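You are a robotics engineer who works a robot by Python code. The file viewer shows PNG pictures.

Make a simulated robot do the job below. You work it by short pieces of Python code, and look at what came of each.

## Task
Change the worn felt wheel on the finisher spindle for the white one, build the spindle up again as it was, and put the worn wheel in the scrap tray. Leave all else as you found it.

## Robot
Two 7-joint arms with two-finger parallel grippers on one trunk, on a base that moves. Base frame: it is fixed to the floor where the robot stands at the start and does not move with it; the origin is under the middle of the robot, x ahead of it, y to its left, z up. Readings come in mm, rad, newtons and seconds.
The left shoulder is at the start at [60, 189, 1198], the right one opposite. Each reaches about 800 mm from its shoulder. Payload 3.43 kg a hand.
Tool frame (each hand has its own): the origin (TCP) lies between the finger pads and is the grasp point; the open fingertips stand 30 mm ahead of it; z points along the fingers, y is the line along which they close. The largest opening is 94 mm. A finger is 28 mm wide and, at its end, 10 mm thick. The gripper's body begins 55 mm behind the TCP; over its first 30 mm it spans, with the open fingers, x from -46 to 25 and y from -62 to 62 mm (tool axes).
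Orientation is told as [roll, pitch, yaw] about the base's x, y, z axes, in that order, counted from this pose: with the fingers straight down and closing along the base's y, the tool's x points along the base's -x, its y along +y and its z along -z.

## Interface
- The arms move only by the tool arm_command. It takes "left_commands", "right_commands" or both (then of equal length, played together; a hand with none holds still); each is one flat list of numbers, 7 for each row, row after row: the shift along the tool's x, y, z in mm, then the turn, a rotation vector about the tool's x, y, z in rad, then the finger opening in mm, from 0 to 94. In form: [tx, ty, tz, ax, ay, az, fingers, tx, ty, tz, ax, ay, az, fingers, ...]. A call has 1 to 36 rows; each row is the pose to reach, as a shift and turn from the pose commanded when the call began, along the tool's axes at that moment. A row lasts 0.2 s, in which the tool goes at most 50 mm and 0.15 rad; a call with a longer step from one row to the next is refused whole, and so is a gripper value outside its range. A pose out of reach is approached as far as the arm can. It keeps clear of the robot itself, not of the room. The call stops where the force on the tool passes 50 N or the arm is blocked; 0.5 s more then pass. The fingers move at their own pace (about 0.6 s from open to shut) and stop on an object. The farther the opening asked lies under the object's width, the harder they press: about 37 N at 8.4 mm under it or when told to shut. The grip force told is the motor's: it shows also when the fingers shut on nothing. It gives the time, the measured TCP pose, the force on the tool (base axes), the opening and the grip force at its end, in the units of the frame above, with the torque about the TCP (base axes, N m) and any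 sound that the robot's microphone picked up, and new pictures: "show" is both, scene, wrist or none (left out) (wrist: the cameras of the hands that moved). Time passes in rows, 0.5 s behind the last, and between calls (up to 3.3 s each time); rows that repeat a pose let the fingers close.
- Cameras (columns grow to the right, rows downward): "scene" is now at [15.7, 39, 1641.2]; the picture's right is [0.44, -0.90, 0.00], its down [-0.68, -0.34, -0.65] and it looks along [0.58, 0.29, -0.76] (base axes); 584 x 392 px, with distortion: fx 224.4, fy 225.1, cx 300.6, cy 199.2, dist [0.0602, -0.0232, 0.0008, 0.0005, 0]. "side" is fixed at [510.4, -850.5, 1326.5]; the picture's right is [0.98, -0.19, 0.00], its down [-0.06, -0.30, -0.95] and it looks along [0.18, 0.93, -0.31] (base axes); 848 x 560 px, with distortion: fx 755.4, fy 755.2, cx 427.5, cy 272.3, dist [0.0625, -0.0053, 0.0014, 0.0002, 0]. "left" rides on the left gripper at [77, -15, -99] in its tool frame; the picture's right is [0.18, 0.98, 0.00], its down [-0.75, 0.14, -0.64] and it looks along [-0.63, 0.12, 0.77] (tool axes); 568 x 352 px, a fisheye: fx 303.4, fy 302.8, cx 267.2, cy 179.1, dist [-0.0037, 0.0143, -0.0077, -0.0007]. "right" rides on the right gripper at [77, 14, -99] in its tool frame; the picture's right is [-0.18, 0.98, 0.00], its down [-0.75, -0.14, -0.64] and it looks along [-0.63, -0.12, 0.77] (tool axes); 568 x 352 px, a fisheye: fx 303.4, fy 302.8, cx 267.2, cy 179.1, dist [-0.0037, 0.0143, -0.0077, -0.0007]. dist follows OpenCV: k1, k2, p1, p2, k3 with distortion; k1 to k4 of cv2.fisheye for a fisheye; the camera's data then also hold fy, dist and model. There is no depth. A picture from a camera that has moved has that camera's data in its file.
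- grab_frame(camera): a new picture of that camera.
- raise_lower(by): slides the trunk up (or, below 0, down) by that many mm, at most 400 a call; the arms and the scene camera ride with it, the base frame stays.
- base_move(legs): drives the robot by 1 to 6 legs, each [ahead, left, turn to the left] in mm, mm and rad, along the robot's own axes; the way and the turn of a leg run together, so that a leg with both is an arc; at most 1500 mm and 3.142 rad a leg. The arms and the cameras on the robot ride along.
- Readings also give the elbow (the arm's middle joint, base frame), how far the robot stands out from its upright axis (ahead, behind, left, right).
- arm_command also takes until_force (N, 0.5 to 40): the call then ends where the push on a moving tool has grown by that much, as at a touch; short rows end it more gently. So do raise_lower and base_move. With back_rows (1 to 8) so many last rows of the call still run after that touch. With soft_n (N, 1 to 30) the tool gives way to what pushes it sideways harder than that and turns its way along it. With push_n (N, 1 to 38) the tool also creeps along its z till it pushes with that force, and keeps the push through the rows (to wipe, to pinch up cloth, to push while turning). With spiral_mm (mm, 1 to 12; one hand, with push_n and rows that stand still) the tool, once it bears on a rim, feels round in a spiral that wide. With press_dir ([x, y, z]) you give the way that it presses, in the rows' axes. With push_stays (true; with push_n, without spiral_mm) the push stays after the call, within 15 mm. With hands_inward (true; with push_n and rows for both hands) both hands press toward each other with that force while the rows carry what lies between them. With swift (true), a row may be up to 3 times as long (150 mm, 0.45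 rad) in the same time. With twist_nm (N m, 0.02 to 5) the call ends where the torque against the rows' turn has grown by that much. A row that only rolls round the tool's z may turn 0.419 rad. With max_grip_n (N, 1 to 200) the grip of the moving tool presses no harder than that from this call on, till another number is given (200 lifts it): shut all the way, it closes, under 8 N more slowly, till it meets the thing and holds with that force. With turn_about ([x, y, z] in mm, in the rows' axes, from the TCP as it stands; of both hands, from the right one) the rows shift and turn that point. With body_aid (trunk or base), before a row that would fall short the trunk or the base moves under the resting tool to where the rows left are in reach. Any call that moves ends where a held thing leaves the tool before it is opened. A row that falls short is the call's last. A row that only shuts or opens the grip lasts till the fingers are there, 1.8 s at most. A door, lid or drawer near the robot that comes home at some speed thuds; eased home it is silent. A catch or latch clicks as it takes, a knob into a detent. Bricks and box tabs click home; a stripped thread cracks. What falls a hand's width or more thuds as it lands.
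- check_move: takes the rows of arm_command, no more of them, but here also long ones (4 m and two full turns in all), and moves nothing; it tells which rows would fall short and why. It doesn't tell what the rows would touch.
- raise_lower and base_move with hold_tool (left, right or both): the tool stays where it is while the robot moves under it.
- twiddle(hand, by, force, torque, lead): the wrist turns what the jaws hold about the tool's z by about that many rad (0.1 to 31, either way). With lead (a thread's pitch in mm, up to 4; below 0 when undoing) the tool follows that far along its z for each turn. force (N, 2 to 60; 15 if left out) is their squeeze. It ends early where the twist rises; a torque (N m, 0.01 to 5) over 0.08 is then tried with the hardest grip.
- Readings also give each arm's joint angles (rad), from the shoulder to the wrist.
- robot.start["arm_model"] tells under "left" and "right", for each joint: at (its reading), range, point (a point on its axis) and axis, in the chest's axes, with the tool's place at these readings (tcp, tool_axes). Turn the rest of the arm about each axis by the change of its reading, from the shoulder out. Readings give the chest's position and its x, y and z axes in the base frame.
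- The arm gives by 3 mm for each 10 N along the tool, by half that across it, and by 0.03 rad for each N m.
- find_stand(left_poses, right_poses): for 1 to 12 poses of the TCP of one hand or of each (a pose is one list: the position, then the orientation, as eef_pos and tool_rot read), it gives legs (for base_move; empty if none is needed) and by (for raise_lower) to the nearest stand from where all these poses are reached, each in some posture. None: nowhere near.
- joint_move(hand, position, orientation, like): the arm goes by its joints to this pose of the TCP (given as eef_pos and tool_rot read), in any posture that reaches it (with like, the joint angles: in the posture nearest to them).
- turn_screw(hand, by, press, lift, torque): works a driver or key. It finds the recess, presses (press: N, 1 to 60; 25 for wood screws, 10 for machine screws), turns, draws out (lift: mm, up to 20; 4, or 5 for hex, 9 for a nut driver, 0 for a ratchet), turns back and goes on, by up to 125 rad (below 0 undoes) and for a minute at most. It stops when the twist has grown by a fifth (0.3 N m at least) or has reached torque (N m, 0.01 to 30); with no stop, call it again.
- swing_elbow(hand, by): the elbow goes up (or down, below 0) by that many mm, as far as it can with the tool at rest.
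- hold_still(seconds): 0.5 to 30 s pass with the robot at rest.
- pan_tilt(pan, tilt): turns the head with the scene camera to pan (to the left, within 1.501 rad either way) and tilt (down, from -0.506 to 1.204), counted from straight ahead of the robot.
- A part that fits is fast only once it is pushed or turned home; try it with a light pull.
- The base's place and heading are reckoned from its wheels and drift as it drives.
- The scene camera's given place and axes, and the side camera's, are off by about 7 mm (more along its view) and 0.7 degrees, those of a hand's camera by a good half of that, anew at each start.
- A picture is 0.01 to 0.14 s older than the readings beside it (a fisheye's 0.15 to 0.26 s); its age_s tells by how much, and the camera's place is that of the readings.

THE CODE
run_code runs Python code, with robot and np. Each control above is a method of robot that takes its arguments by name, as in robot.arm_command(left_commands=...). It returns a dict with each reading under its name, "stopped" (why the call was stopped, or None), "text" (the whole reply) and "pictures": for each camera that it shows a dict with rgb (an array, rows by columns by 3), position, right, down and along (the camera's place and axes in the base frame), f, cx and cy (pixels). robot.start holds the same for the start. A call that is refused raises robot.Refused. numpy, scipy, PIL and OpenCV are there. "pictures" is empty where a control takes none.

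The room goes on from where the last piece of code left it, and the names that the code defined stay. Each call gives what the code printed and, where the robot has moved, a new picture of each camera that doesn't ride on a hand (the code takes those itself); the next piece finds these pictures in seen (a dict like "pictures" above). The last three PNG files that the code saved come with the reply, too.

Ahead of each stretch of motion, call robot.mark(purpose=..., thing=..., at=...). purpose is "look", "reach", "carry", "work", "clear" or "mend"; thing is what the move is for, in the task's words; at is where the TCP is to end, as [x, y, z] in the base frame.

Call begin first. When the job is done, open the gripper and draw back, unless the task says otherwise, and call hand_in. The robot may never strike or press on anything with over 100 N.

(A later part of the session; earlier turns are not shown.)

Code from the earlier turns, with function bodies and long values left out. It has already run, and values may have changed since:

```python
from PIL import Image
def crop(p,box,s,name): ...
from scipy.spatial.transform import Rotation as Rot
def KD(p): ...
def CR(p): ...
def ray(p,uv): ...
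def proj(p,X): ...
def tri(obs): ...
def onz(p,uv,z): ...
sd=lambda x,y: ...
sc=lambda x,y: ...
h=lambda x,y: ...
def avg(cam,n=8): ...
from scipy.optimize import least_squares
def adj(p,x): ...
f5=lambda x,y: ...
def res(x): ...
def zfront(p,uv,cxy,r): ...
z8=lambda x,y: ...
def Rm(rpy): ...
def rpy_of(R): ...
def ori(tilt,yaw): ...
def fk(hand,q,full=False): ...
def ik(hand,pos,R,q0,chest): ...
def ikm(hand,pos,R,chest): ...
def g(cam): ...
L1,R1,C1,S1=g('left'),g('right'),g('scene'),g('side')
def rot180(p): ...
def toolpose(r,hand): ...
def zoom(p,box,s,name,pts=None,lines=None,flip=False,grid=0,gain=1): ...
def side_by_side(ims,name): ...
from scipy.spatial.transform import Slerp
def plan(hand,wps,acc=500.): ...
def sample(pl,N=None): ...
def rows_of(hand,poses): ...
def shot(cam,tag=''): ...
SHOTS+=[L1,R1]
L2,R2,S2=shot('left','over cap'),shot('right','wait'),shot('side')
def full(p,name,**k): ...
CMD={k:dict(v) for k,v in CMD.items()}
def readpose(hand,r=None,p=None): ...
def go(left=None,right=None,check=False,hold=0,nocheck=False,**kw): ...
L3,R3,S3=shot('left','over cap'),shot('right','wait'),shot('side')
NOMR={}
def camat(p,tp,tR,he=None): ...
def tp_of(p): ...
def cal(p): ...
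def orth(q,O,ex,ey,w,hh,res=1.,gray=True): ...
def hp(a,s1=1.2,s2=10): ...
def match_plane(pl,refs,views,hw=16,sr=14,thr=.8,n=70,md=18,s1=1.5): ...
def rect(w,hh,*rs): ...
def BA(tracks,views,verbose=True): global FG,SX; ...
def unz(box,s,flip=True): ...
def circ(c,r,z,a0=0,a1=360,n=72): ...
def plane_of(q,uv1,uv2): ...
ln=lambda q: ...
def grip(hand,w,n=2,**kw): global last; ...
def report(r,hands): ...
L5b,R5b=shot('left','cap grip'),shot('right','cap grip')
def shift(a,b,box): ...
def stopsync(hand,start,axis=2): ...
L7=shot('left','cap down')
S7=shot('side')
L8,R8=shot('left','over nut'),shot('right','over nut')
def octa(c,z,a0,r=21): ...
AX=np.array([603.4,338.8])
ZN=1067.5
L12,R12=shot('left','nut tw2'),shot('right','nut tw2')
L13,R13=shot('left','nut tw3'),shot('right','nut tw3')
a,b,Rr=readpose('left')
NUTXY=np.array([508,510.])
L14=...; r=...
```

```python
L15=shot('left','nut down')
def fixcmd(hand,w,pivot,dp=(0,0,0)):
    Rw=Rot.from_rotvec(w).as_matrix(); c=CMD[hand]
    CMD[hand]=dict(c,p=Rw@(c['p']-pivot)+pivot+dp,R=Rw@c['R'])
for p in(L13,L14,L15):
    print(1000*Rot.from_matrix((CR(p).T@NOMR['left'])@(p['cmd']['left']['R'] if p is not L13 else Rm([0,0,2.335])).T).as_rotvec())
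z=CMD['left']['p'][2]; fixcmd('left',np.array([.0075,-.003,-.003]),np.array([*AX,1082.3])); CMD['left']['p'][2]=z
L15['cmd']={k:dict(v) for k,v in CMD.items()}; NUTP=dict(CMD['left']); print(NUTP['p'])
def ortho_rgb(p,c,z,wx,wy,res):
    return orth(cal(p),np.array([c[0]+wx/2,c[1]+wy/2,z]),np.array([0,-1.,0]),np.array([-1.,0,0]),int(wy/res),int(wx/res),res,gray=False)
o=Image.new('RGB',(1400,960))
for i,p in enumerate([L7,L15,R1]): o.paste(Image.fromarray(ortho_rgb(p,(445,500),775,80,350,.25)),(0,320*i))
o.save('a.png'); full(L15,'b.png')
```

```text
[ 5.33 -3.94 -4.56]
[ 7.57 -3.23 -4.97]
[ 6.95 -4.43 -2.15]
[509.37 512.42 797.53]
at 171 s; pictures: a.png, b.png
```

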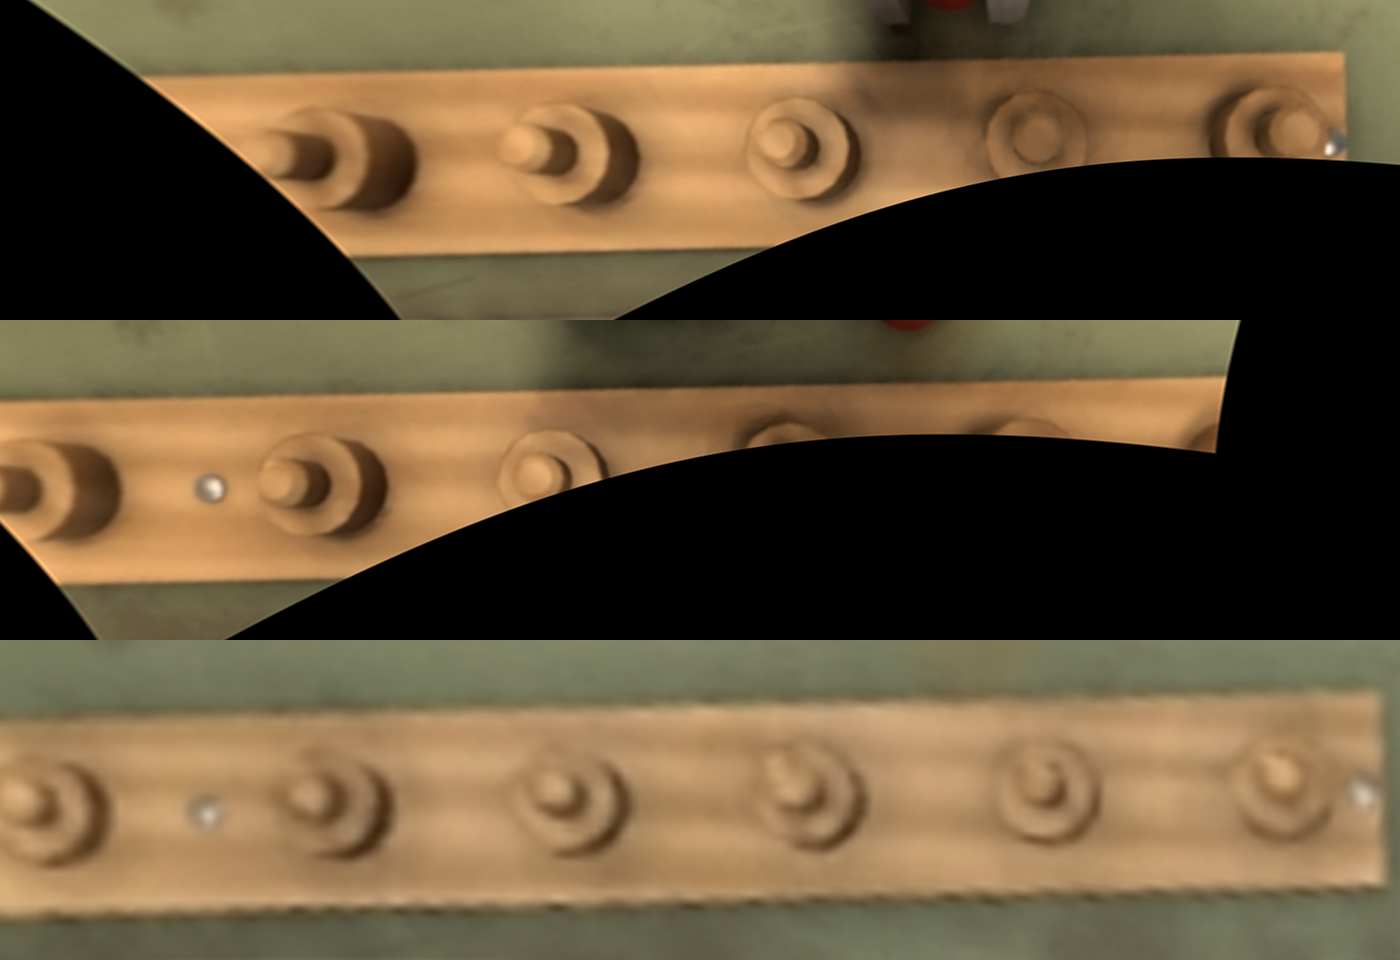

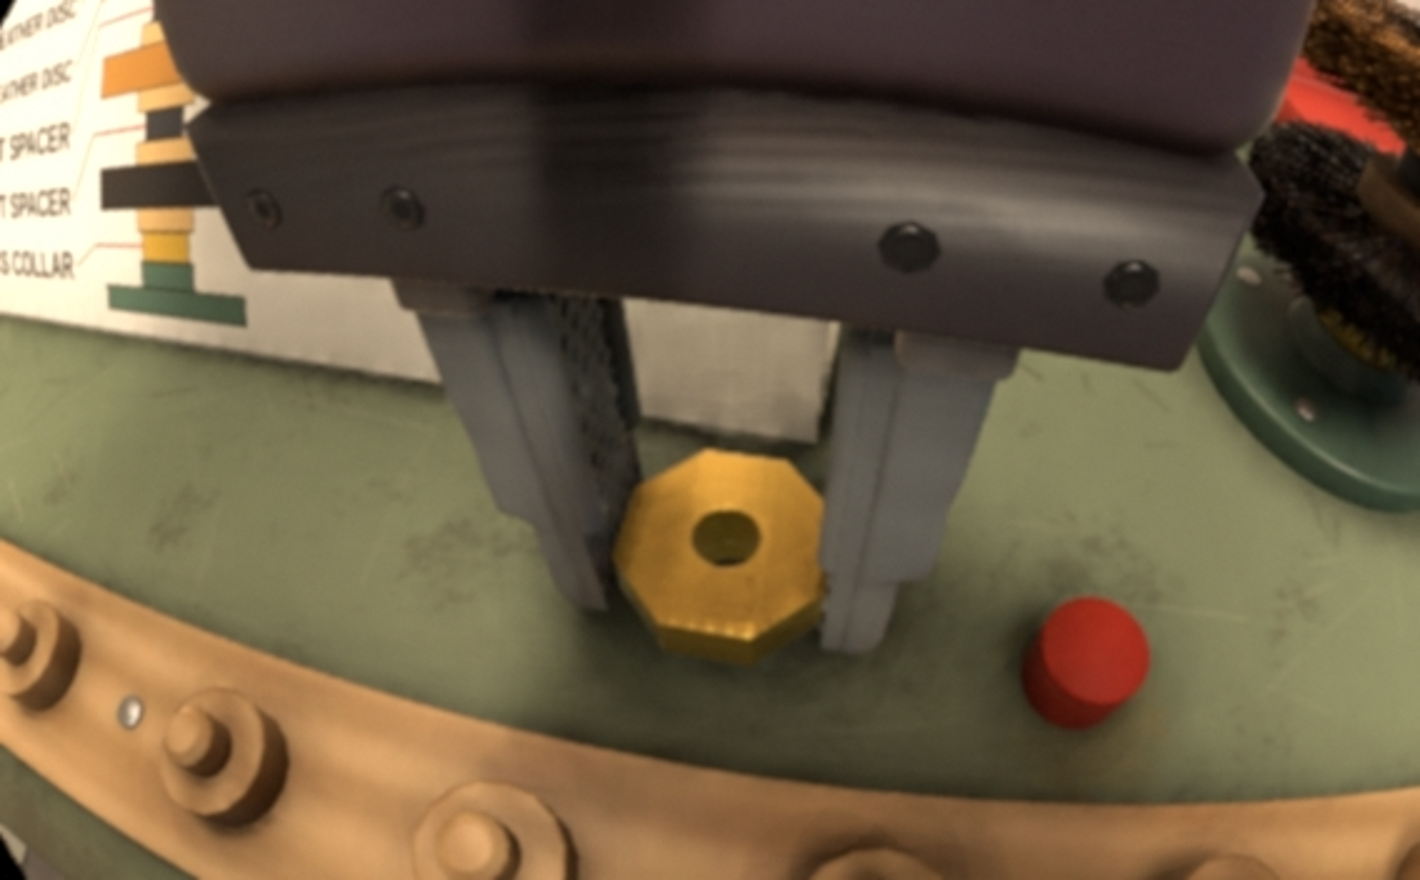

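```python
robot.mark(purpose='clear',thing='brass thumb nut',at=[*NUTP['p'][:2],830])
grip('left',52,n=2)
robot.mark(purpose='reach',thing='copper washer',at=[*AX,1080])
xy=CMD['left']['p'][:2]
go([dict(p=[*xy,835],v=150),dict(p=[*xy,1125],b=80,v=240,g=44,o=ori(0,0)),dict(p=[*AX,1115],b=15),dict(p=[*AX,1080],v=80)])
```

```text
left t=171.3 cmd [509.37 512.42 797.53] read-cmd [-0.77 -1.02 -0.83] rot [2. 1. 0.] F [0.2 0.5 0.5] T [-0.04  0.    0.  ] w 52.3 gf 0.1
left t=174.9 cmd [ 603.4  338.8 1080. ] read-cmd [-0.6 -1.  -1.2] rot [-1. -2. -5.] F [-0.7  0.9 -0.3] T [-0.03  0.   -0.02] w 44.6 gf 0.1
at 175 s; pictures: scene, side
```

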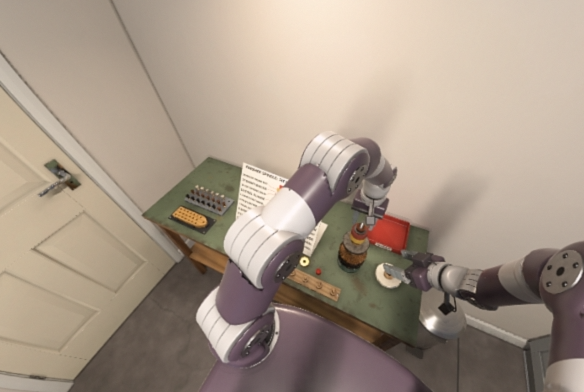

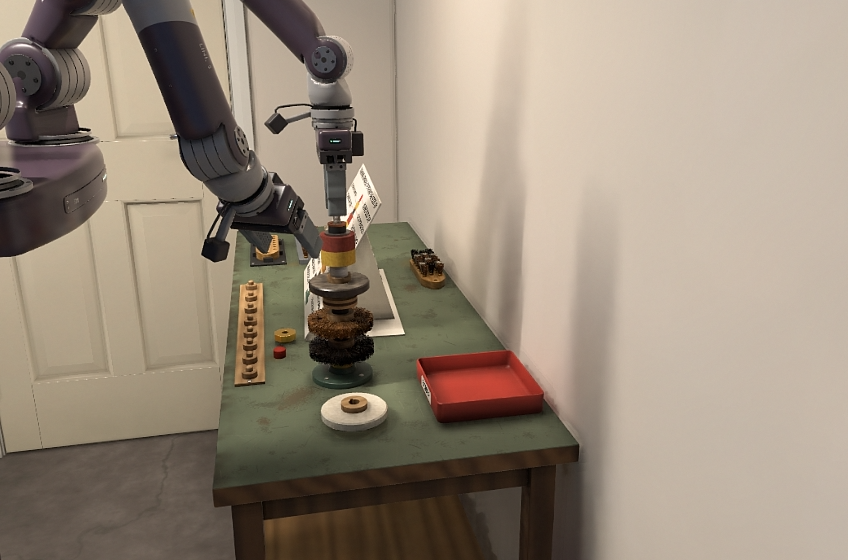

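```python
from scipy.ndimage import map_coordinates, gaussian_filter
def edgefit(q,curves,x0,free,iters=((4,),(2.5,),(1.5,),(1.5,)),prior=None,minmag=3,verbose=True):
    """curves(x)-> list of Nx3 arrays; fits x[free] to colour edges"""
    img=np.stack([gaussian_filter(q['rgb'][...,k].astype(float),.7) for k in range(3)],-1); x=np.array(x0,float); free=list(free); Hh,Ww=img.shape[:2]
    for (sr,) in iters:
        cs=[proj(q,c) for c in curves(x)]; U=np.concatenate(cs); Tn=np.concatenate([np.gradient(c,axis=0) for c in cs]); Tn/=np.linalg.norm(Tn,axis=1,keepdims=True); Nn=np.c_[-Tn[:,1],Tn[:,0]]
        s=np.arange(-sr-.5,sr+.51,.25); Pp=U[:,None]+s[None,:,None]*Nn[:,None]
        pr=np.stack([map_coordinates(img[...,k],[Pp[...,1],Pp[...,0]],order=3,mode='nearest') for k in range(3)],-1)
        gm=np.linalg.norm(np.gradient(pr,.25,axis=1),axis=2); j=gm[:,1:-1].argmax(1)+1; ii=np.arange(len(U))
        a,b,c=gm[ii,j-1],gm[ii,j],gm[ii,j+1]; ok=(b>=a)&(b>=c)&(b>minmag)&(U[:,0]>3)&(U[:,0]<Ww-4)&(U[:,1]>3)&(U[:,1]<Hh-4)
        off=s[j]+.25*np.clip((a-c)/(2*(a-2*b+c)-1e-9),-.5,.5); E=U+off[:,None]*Nn
        def f(v):
            y=x.copy(); y[free]=v; r=((np.concatenate([proj(q,c) for c in curves(y)])-E)*Nn).sum(1)[ok]
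            if prior is not None: r=np.r_[r,((y-x0)/np.array(prior,float))[free]*.3]
            return r
        sol=least_squares(f,x[free],loss='soft_l1',f_scale=.3); x[free]=sol.x
    if verbose: print('  fit',x,'n',ok.sum(),'/',len(ok),'mad',round(float(np.median(np.abs(sol.fun))),2))
    return x,[proj(q,c) for c in curves(x)]
def azi(q,c): return np.degrees(np.arctan2(q['position'][1]-c[1],q['position'][0]-c[0]))
L16,R16=shot('left','over washer'),shot('right','over washer')
q=cal(L16); a=azi(q,AX)
cv=lambda x:[circ(x[:2],x[3],1030.5+x[2],a-120,a+120,40),circ(x[:2],x[4],1016.5+x[2],a-70,a+70,30),circ(x[:2],x[5],990.5+x[2],a-45,a+45,30),circ(x[:2],x[6],936+x[2],a-80,a+80,40)]
x16,ln=edgefit(q,cv,[*AX,0,15,22,28,49.5],[0,1,3,4,5,6])
side_by_side([zoom(L16,(205,10,345,200),5,None,flip=True,lines=ln),zoom(L16,(235,70,315,170),9,None,flip=True)],'a.png')
```

```text
fit [601.38 339.96   0.    14.87  19.82  26.53  46.28] n 124 / 140 mad 0.13
at 175 s; pictures: a.png
```

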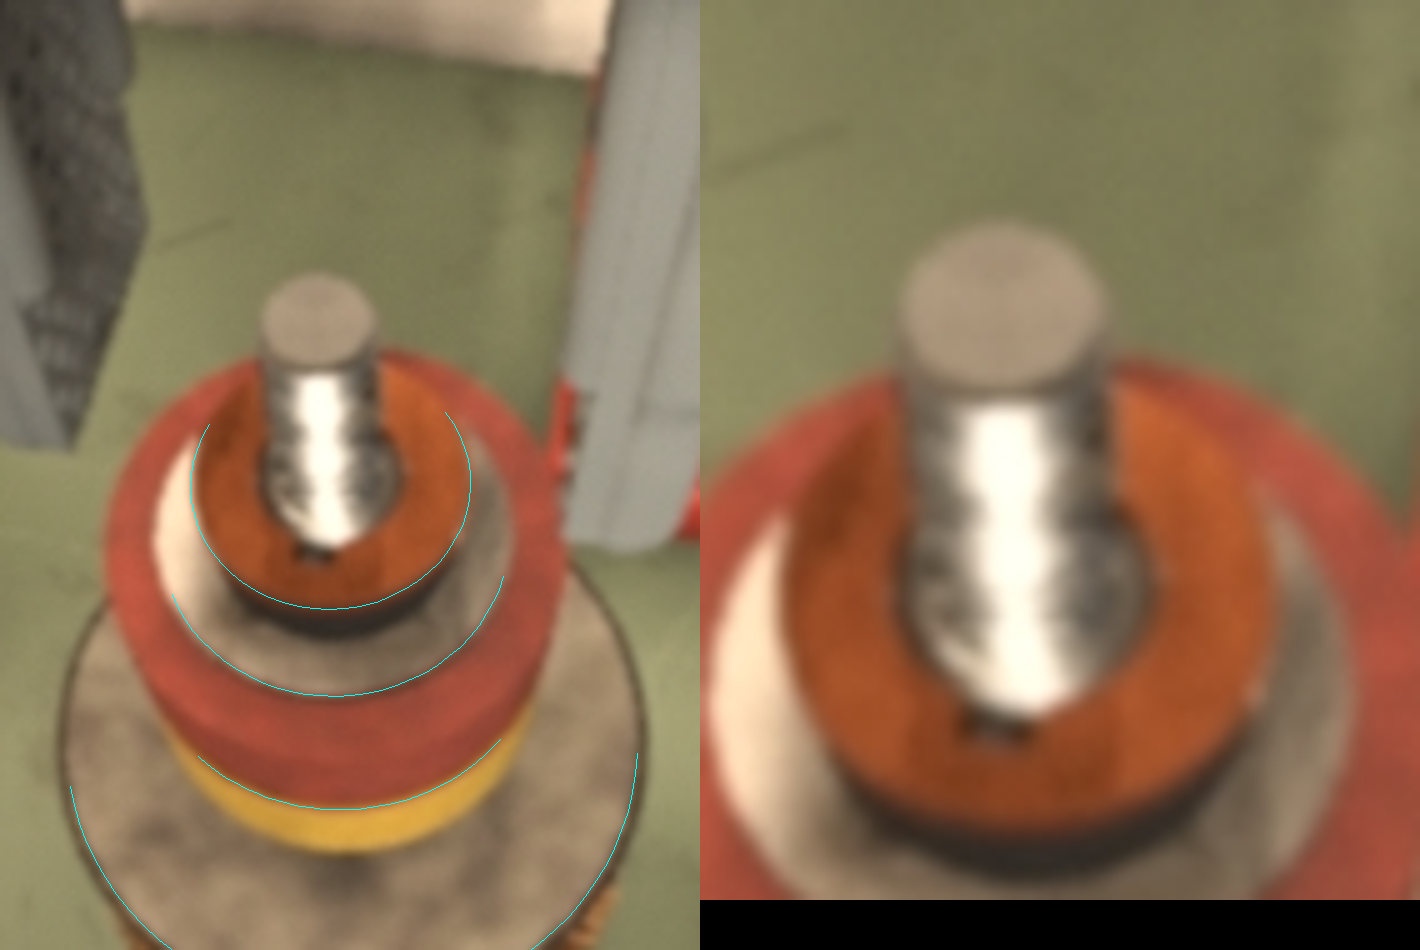

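```python
def stackfit(p,x0=None,free=(0,1,2),show=None,stud=True,flange=True):
    q=cal(p); a=azi(q,AX)
    def cv(x):
        c=[circ(x[:2],x[4],1014+x[2],a+55,a+100,14),circ(x[:2],x[4],1014+x[2],a-100,a-55,14),circ(x[:2],x[4],990.5+x[2]+x[7],a-45,a+45,24),circ(x[:2],x[4],966.5+x[2]+x[8],a-35,a+35,20),circ(x[:2],x[6],936+x[2],a+30,a+110,20),circ(x[:2],x[6],936+x[2],a-110,a-30,20)]
        if stud: c.append(circ(x[:2],x[3],1063+x[2]+x[9],a+70,a+290,24))
        return c
    x,ln=edgefit(q,cv,x0,free,iters=((3,),(2,),(1.5,),(1.5,)))
    return x,ln
ims=[]
for p,c0 in((L8,AX),(L16,[602.2,340])):
    x,ln=stackfit(p,[*c0,0,5,28,22,48,0,0,0],(0,1,3,4,6,7,8,9)); ims.append(zoom(p,(205,10,345,200),5,None,flip=True,lines=ln))
side_by_side(ims,'a.png')
side_by_side([zoom(R16,(250,130,330,230),9,None,flip=True,gain=1.3)],'b.png')
```

```text
fit [604.39 338.82   0.     5.87  27.79  22.    48.1   -2.39  -4.21  -3.4 ] n 131 / 136 mad 0.26
  fit [601.04 339.88   0.     4.75  26.89  22.    46.08   3.31   2.29   0.49] n 131 / 136 mad 0.1
at 175 s; pictures: a.png, b.png
```

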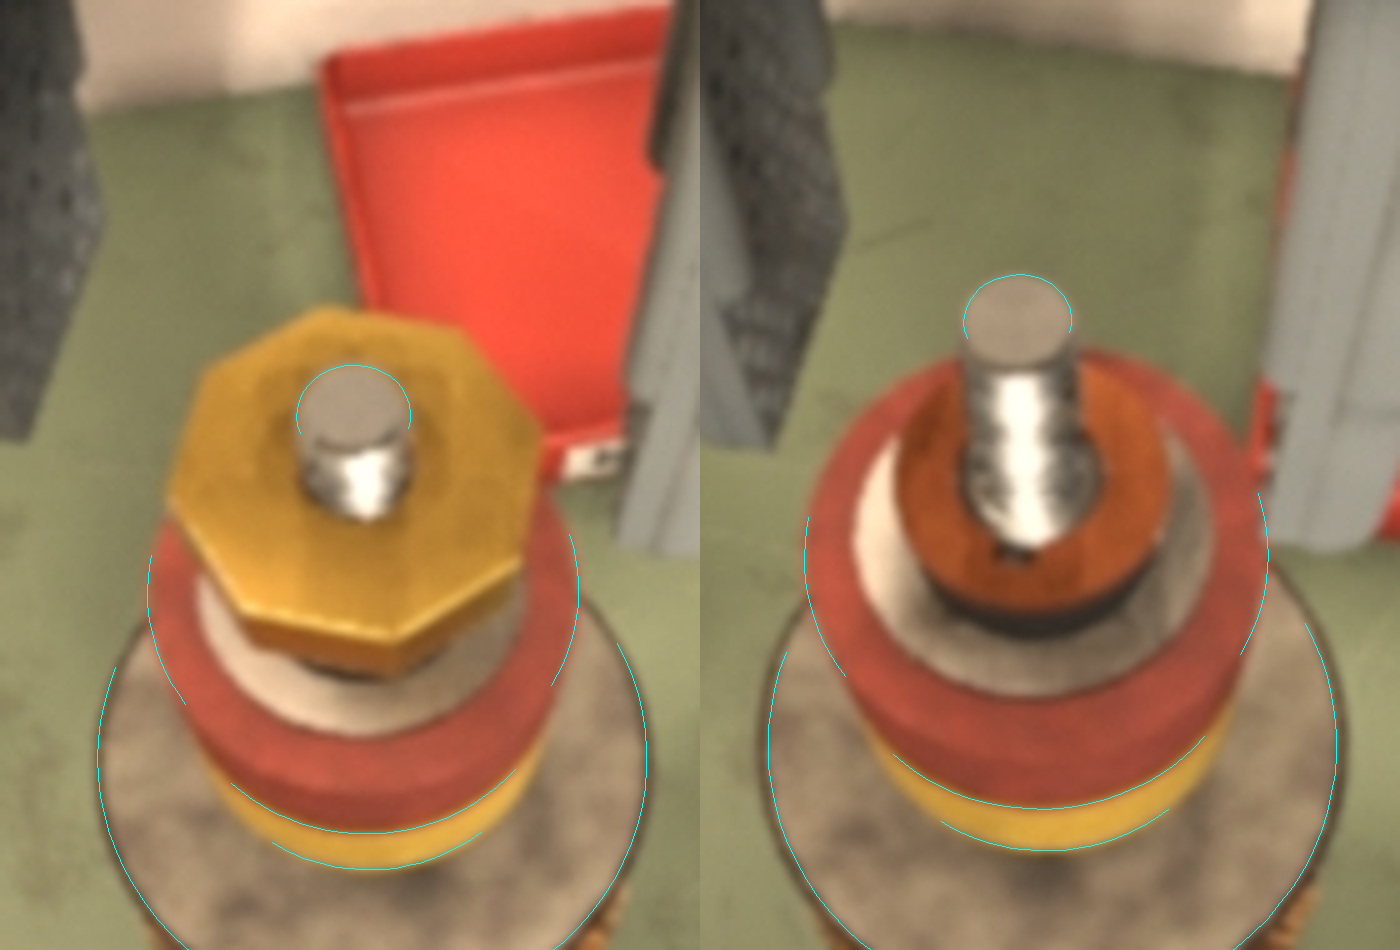

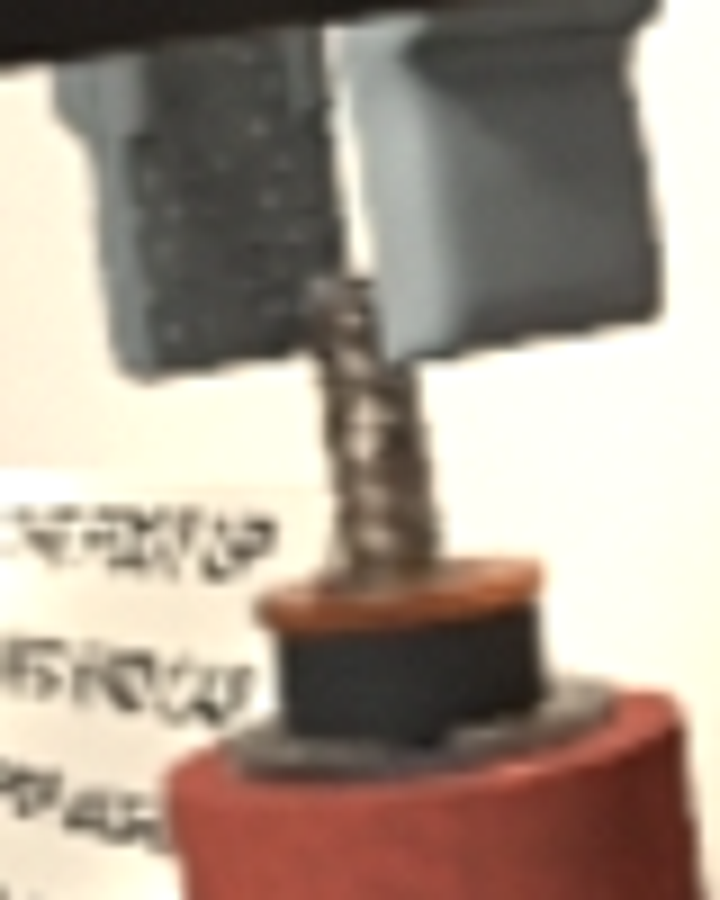

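```python
RD=R5b['d'].copy()
for p in SHOTS:
    if p['cam']=='right' and p is not R1 and p is not R2: p['d']=RD
def fingerpts(c,w):
    return c['p']+np.array([[13.6,w/2+.6,30],[-13.6,w/2+.6,30],[13.6,-w/2-.6,30],[-13.6,-w/2-.6,30],[13.6,-w/2-10,30],[-13.6,-w/2-10,30],[13.6,w/2+10,30]])@c['R'].T
ims=[]
for p in(R5b,R8,R16):
    q=cal(p); ims.append(zoom(p,(258,160,322,225),8,None,flip=True,gain=1.3,pts=proj(q,fingerpts(p['cmd']['left'],p['r']['left_gripper_width'])),lines=[proj(q,circ(AX,5,1063)),proj(q,circ(AX,15,1030.5))]))
side_by_side(ims,'a.png')
```

```text
at 175 s; pictures: a.png
```

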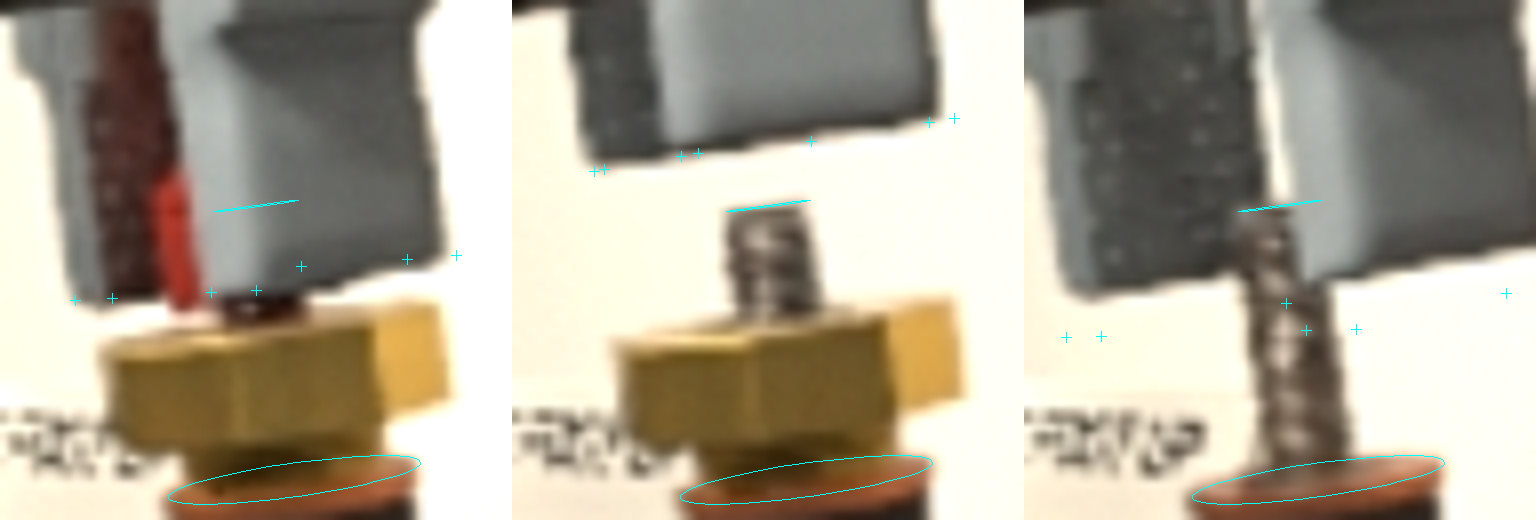

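```python
for i in range(12): p=g('right')
L17,R17=shot('left','over washer'),shot('right','over washer'); R17['d']=RD
print(R17['age_s'],shift(R16,R17,(255,185,275,205)),shift(L16,L17,(230,50,320,130)))
q=cal(R17); zoom(R17,(258,160,322,225),8,'a.png',flip=True,gain=1.3,pts=proj(q,fingerpts(CMD['left'],44.6)))
```

```text
0.237 (array([ 0.32, -0.09]), 0.999) (array([ 0.01, -0.  ]), 1.0)
at 175 s; pictures: a.png
```

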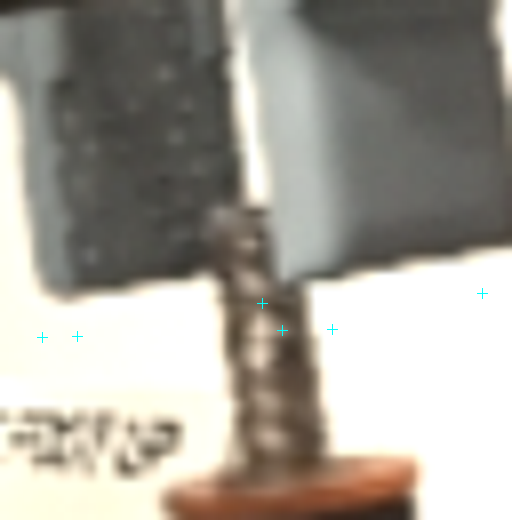

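```python
S17=shot('side'); print(S17['age_s'],S3['age_s'])
ims=[]
for p,box in((S3,(315,150,360,230)),(S17,(315,170,360,250)),(S7,(257,310,302,390))):
    q=cal(p); ims.append(zoom(p,box,10,None,pts=proj(q,fingerpts(p['cmd']['left'],p['r']['left_gripper_width'])[4:6]),lines=[proj(q,circ(AX,15,1030.5))]))
side_by_side(ims,'a.png')
```

```text
0.047 0.082
at 175 s; pictures: a.png
```

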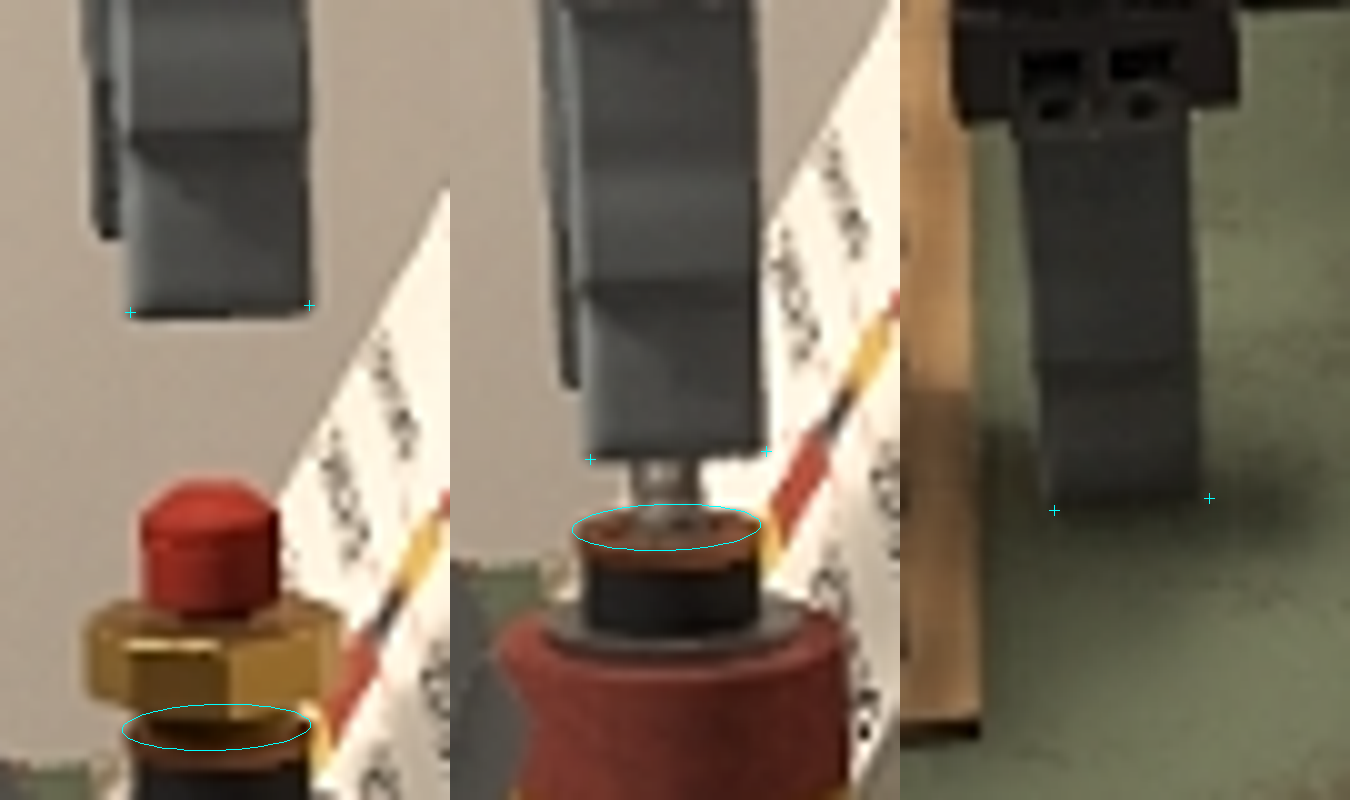

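```python
x,ln=stackfit(L16,[602.5,340,-4,4.8,27.8,22,48,0,0,0],(0,1,2,3,6,7,8))
def plan(hand,wps,acc=500.,ease=True):
    c=CMD[hand]; Ps=[c['p'].copy()];Rs=[c['R']];Gs=[c['g']];Vs=[0];Bs=[0]
    for w in wps:
        Ps.append(np.array(w['p'],float) if w.get('p') is not None else Ps[-1].copy())
        o=w.get('o'); Rs.append(Rs[-1] if o is None else (o if np.ndim(o)==2 else Rm(o)))
        Gs.append(w.get('g',Gs[-1])); Vs.append(w.get('v',200)); Bs.append(w.get('b',0))
    n=len(Ps); rot=Rot.from_matrix(np.array(Rs)); sl=Slerp(np.arange(n),rot)
    Ln=[max(np.linalg.norm(Ps[i+1]-Ps[i]),345*(rot[i].inv()*rot[i+1]).magnitude(),1e-3) for i in range(n-1)]
    cum=np.r_[0,np.cumsum(Ln)]; s=np.linspace(0,cum[-1],max(int(cum[-1]*10),40)); u=np.interp(s,cum,np.arange(n))
    lin=lambda ss:np.array([np.interp(ss,cum,[p[k] for p in Ps]) for k in range(3)]).T
    X=lin(s)
    for i in range(1,n-1):
        b=min(Bs[i],Ln[i-1]*.5 if Bs[i-1]>0 else Ln[i-1],Ln[i]*.5 if Bs[i+1]>0 else Ln[i])
        if b>0:
            m=np.abs(s-cum[i])<b; t=((s[m]-cum[i]+b)/(2*b))[:,None]
            X[m]=(1-t)**2*lin(cum[i]-b)+2*t*(1-t)*Ps[i]+t**2*lin(cum[i]+b)
    v=np.array(Vs)[np.minimum(np.floor(u).astype(int)+1,n-1)].astype(float); ds=s[1]-s[0]; v[0]=v[-1]=5
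    if wps[-1].get('ease',ease): v=np.minimum(v,8*(cum[-1]-s)+.6)
    for i in range(1,len(s)): v[i]=min(v[i],np.sqrt(v[i-1]**2+2*acc*ds))
    for i in range(len(s)-2,-1,-1): v[i]=min(v[i],np.sqrt(v[i+1]**2+2*acc*ds))
    T=np.r_[0,np.cumsum(2*ds/(v[1:]+v[:-1]))]; N=max(1,int(np.ceil(T[-1]/.2-.05)))
    return dict(T=T,X=X,u=u,sl=sl,Gs=Gs,N=N)
AX=np.array([603.1,339.9])
robot.mark(purpose='reach',thing='copper washer',at=[*AX,1055.5])
go([dict(p=[*AX,1070],v=70),dict(p=[*AX,1055.5],g=40,v=60)])
L18,R18=shot('left','washer open'),shot('right','washer open')
grip('left',20)
L19,R19=shot('left','washer grip'),shot('right','washer grip')
side_by_side([zoom(L18,(215,70,335,220),5,None,flip=True),zoom(L19,(215,70,335,220),5,None,flip=True)],'a.png')
side_by_side([zoom(p,(250,130,330,230),7,None,flip=True,gain=1.3) for p in(R18,R19)],'b.png')
```

```text
fit [604.14 340.74  -4.66   4.97  27.8   22.    48.47  -1.79  -4.04   0.  ] n 127 / 136 mad 0.12
left t=176.5 cmd [ 603.1  339.9 1055.5] read-cmd [-1.7 -1.9  0.6] rot [-1.  0. -5.] F [-1.  -0.5  0.5] T [-0.04 -0.01  0.03] w 40.3 gf 0.0
left t=177.7 cmd [ 603.1  339.9 1055.5] read-cmd [-1.9 -1.8  0.6] rot [ 1.  1. -1.] F [-0.5  0.  -0.1] T [0.02 0.   0.  ] w 29.3 gf 35.7
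at 178 s; pictures: scene, side, a.png, b.png
```

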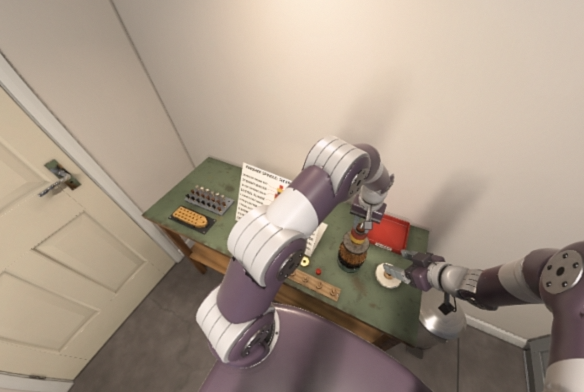

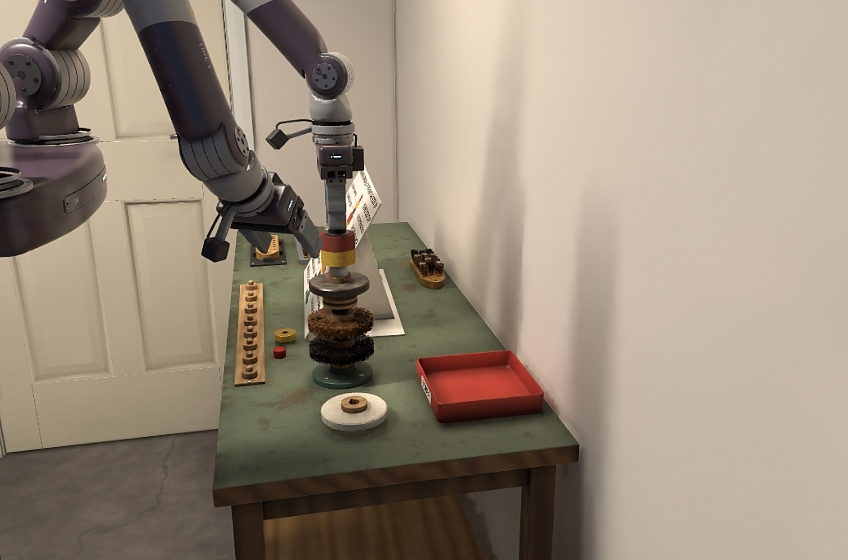

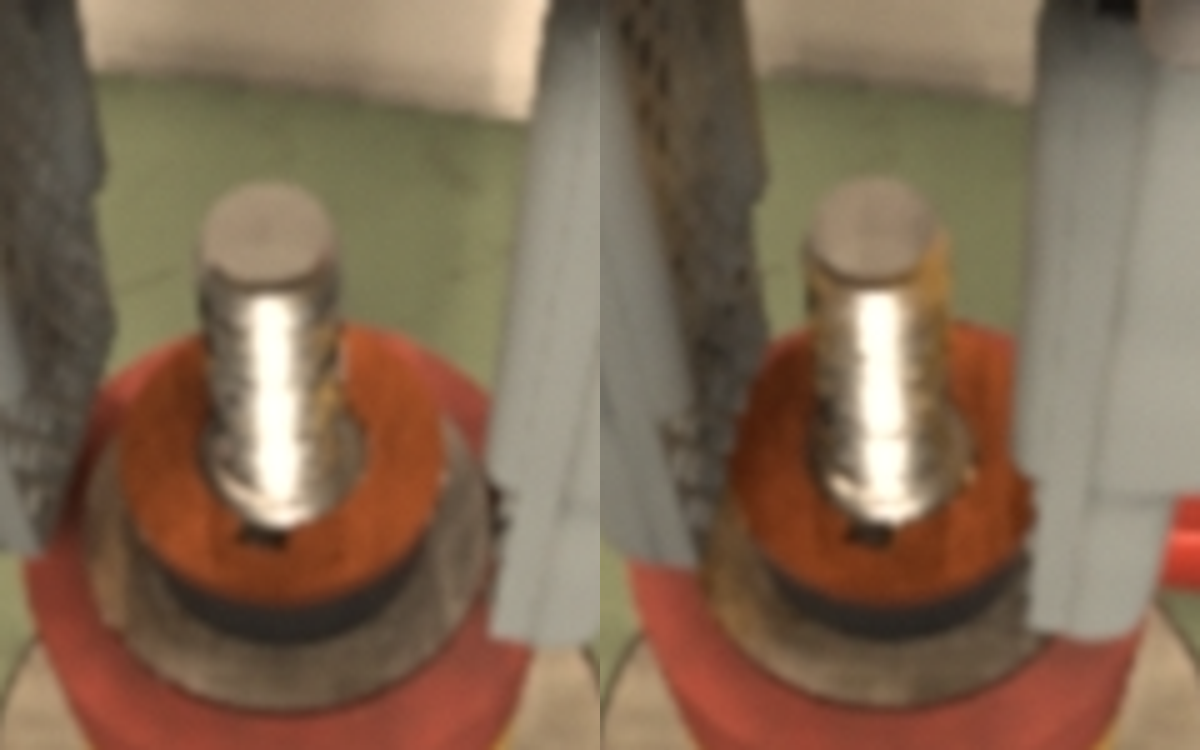

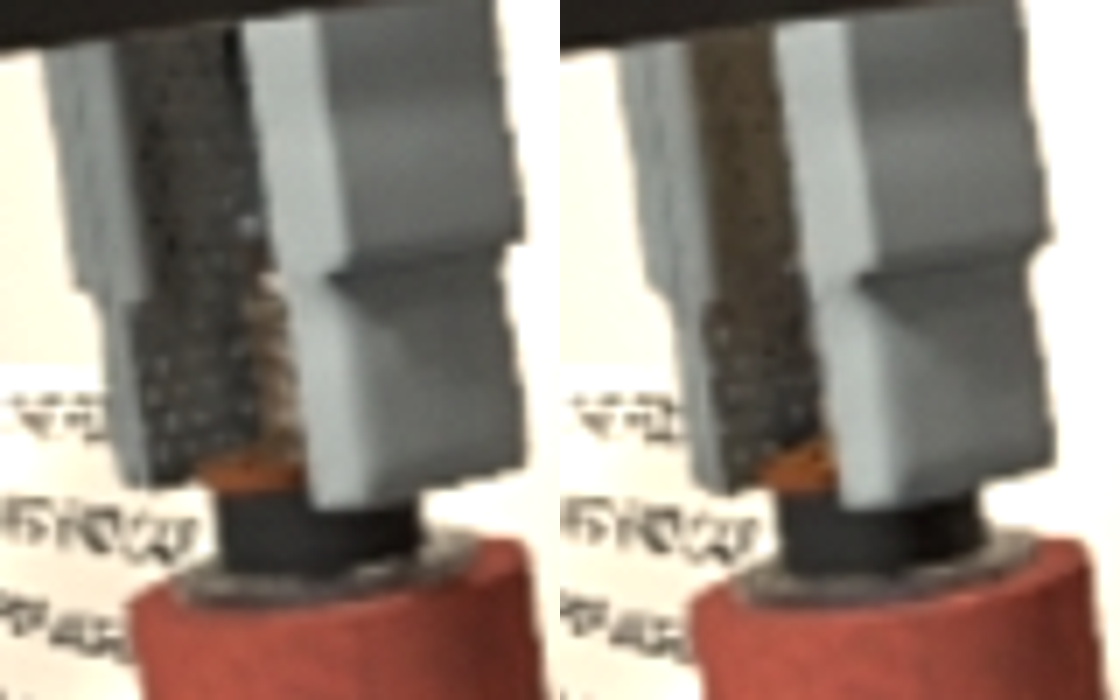

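```python
PEG={1:np.array([451.2,355.7]),2:np.array([449.7,415.7]),3:np.array([448.2,475.5]),4:np.array([446.8,535.5]),5:np.array([445.4,595.5]),6:np.array([443.6,668.])}
PARTS={}
def inhand(p,hand,c,r,z,arcs,free=(0,1),show=True):
    q=cal(p); a=azi(q,c)
    x,ln=edgefit(q,lambda x:[circ(x[:2],x[3],x[2],a+a0,a+a1,max(8,int(abs(a1-a0)/5))) for a0,a1 in arcs],[*c,z,r],free,iters=((3,),(2,),(1.5,),(1.5,)))
    return x,ln
xw,ln=inhand(L18,'left',AX+[.8,.6],14.75,1030.5,[(60,140),(-140,-60)],free=(0,1,3))
xw,ln=inhand(L19,'left',AX+[.8,.2],xw[3],1030.5,[(60,140),(-140,-120),(-70,-50)])
zoom(L19,(215,70,335,220),6,'a.png',flip=True,lines=ln)
PARTS['washer']=dict(pick=dict(CMD['left']),off=xw[:2]-CMD['left']['p'][:2],img=L19)
robot.mark(purpose='carry',thing='copper washer',at=[*PEG[3],803])
r=go([dict(p=[*AX,1098],v=25,ease=False)],until_force=6)
if not r['stopped']:
    L20=shot('left','washer up')
    t=PEG[3]-PARTS['washer']['off']
    go([dict(p=[*AX,1112],b=10,v=120),dict(p=[*t,1090],b=90,v=240),dict(p=[*t,845],v=240)])
    L21=shot('left','washer over peg')
    zoom(L20,(205,30,345,200),5,'b.png',flip=True); full(L21,'c.png')
```

```text
fit [ 603.12  340.59 1030.5    15.17] n 29 / 32 mad 0.22
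  fit [ 603.18  339.73 1030.5    15.17] n 21 / 32 mad 0.36
left t=179.9 cmd [ 603.1  339.9 1098. ] read-cmd [-0.3 -0.2  1.5] rot [-1.  1. -1.] F [-0.3 -0.1 -0.8] T [ 0.   -0.03  0.05] w 29.3 gf 35.9
left t=183.1 cmd [448.12 475.67 845.  ] read-cmd [-0.02  0.73  0.5 ] rot [-1.  1. -1.] F [ 0.2 -0.1  0.4] T [0.01 0.   0.02] w 29.3 gf 35.8
at 183 s; pictures: scene, side, a.png, b.png, c.png
```

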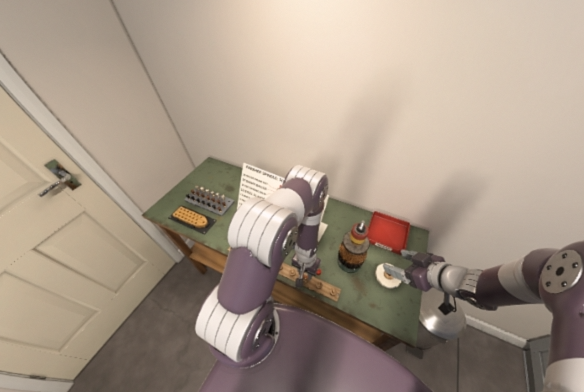

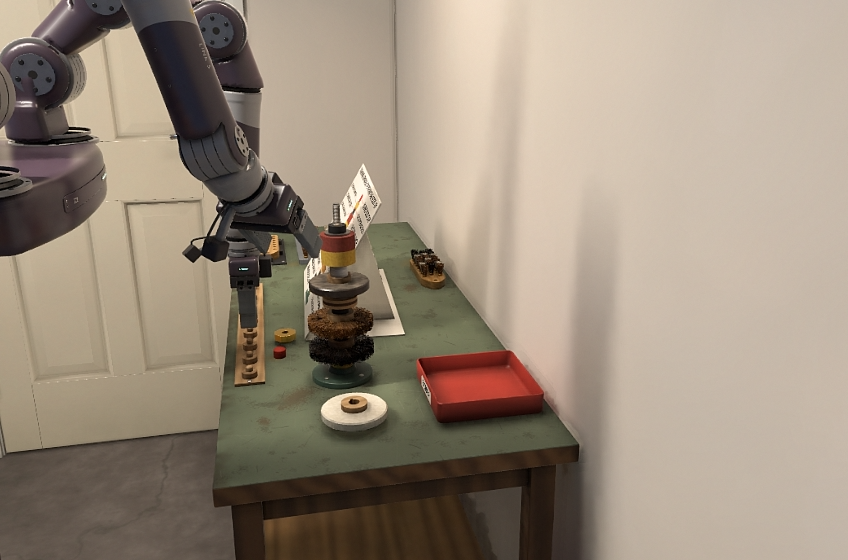

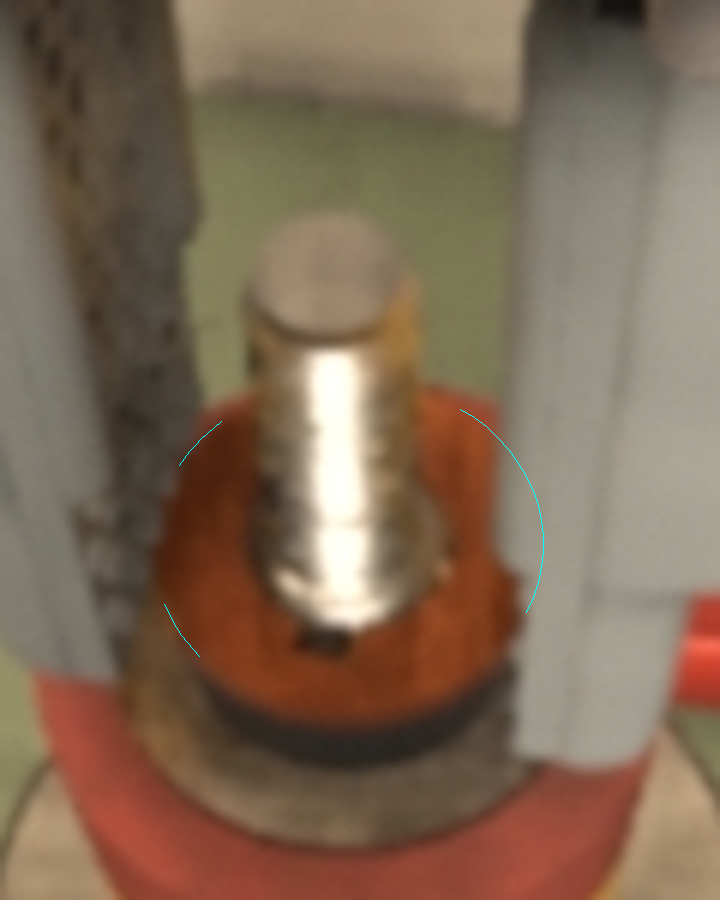

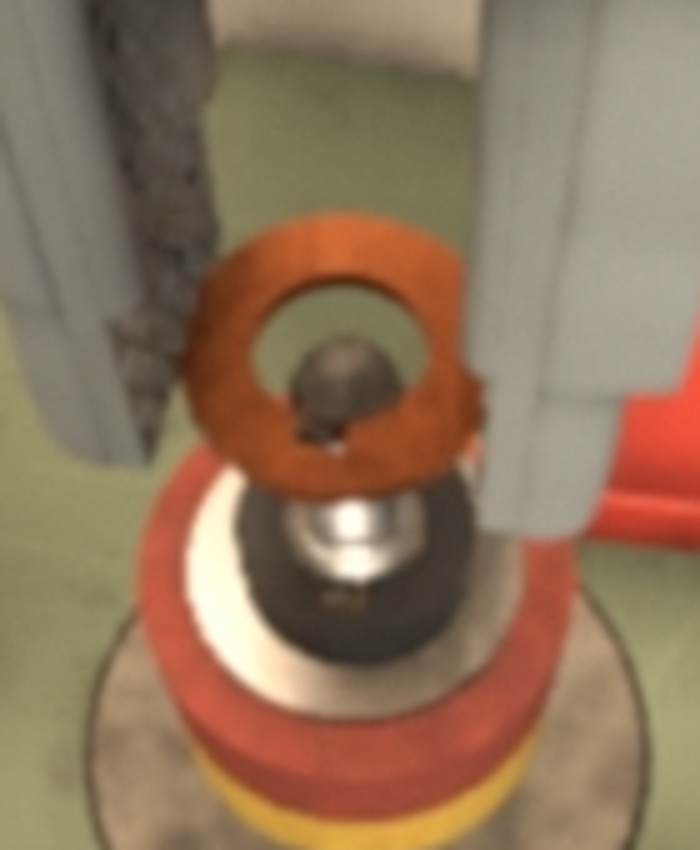

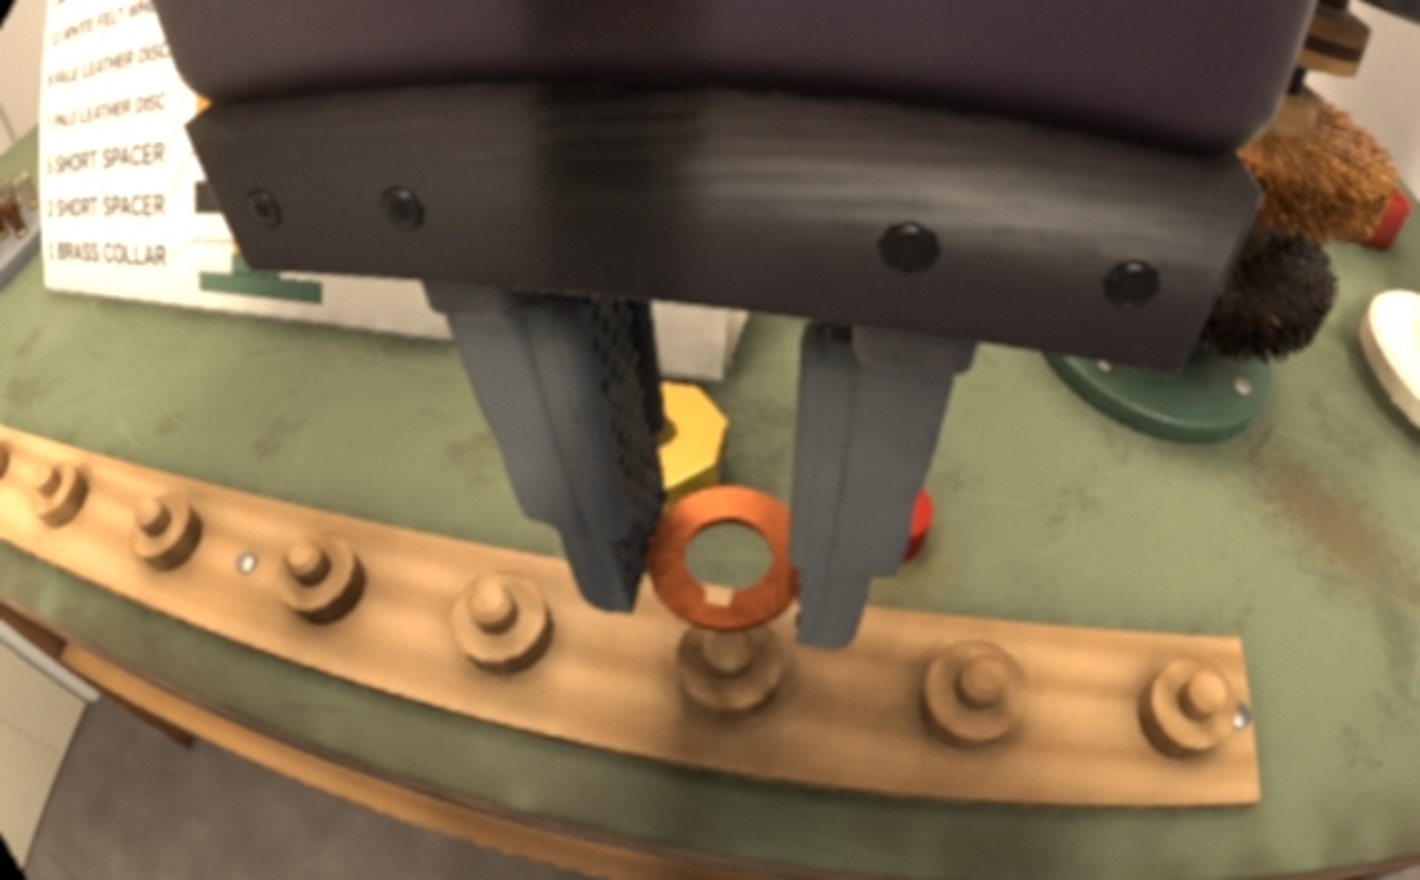

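```python
def pegfit(p,ks,z=775):
    q=cal(p); out={}; lns=[]
    for k in ks:
        c=PEG[k]; a=azi(q,c)
        x,ln=edgefit(q,lambda x:[circ(x[:2],x[2],z,a-115,a+115,40)],[*c,13],(0,1),iters=((3,),(2,),(1.5,),(1.5,)),minmag=1.5,verbose=False); out[k]=x[:2]; lns+=ln
        print('peg',k,x[:2],x[:2]-c)
    return out,lns
c=CMD['left']['p']; q=cal(L21); a=azi(q,c)
zw=1030.5+c[2]-1055.5
xw,lw=edgefit(q,lambda x:[circ(x[:2],x[3],x[2],a+130,a+230,20),circ(x[:2],x[4],x[2],a+30,a+100,14),circ(x[:2],x[4],x[2],a-100,a-50,12),circ(x[:2],x[3],x[2]-2.5,a-55,a+55,20)],[*c[:2],zw,15,8.3],(0,1,3,4))
print('washer in hand',xw[:2]-c[:2])
pf,ln=pegfit(L21,[1,2,3,4,5])
zoom(L21,(60,40,480,170),3.4,'a.png',flip=True,lines=ln+lw)
```

```text
fit [448.49 475.47 820.    15.29   8.28] n 59 / 66 mad 0.18
washer in hand [ 0.37 -0.2 ]
peg 1 [448.59 357.06] [-2.61  1.36]
peg 2 [447.52 416.31] [-2.18  0.61]
peg 3 [446.29 476.05] [-1.91  0.55]
peg 4 [444.92 535.38] [-1.88 -0.12]
peg 5 [443.48 594.83] [-1.92 -0.67]
at 183 s; pictures: a.png
```

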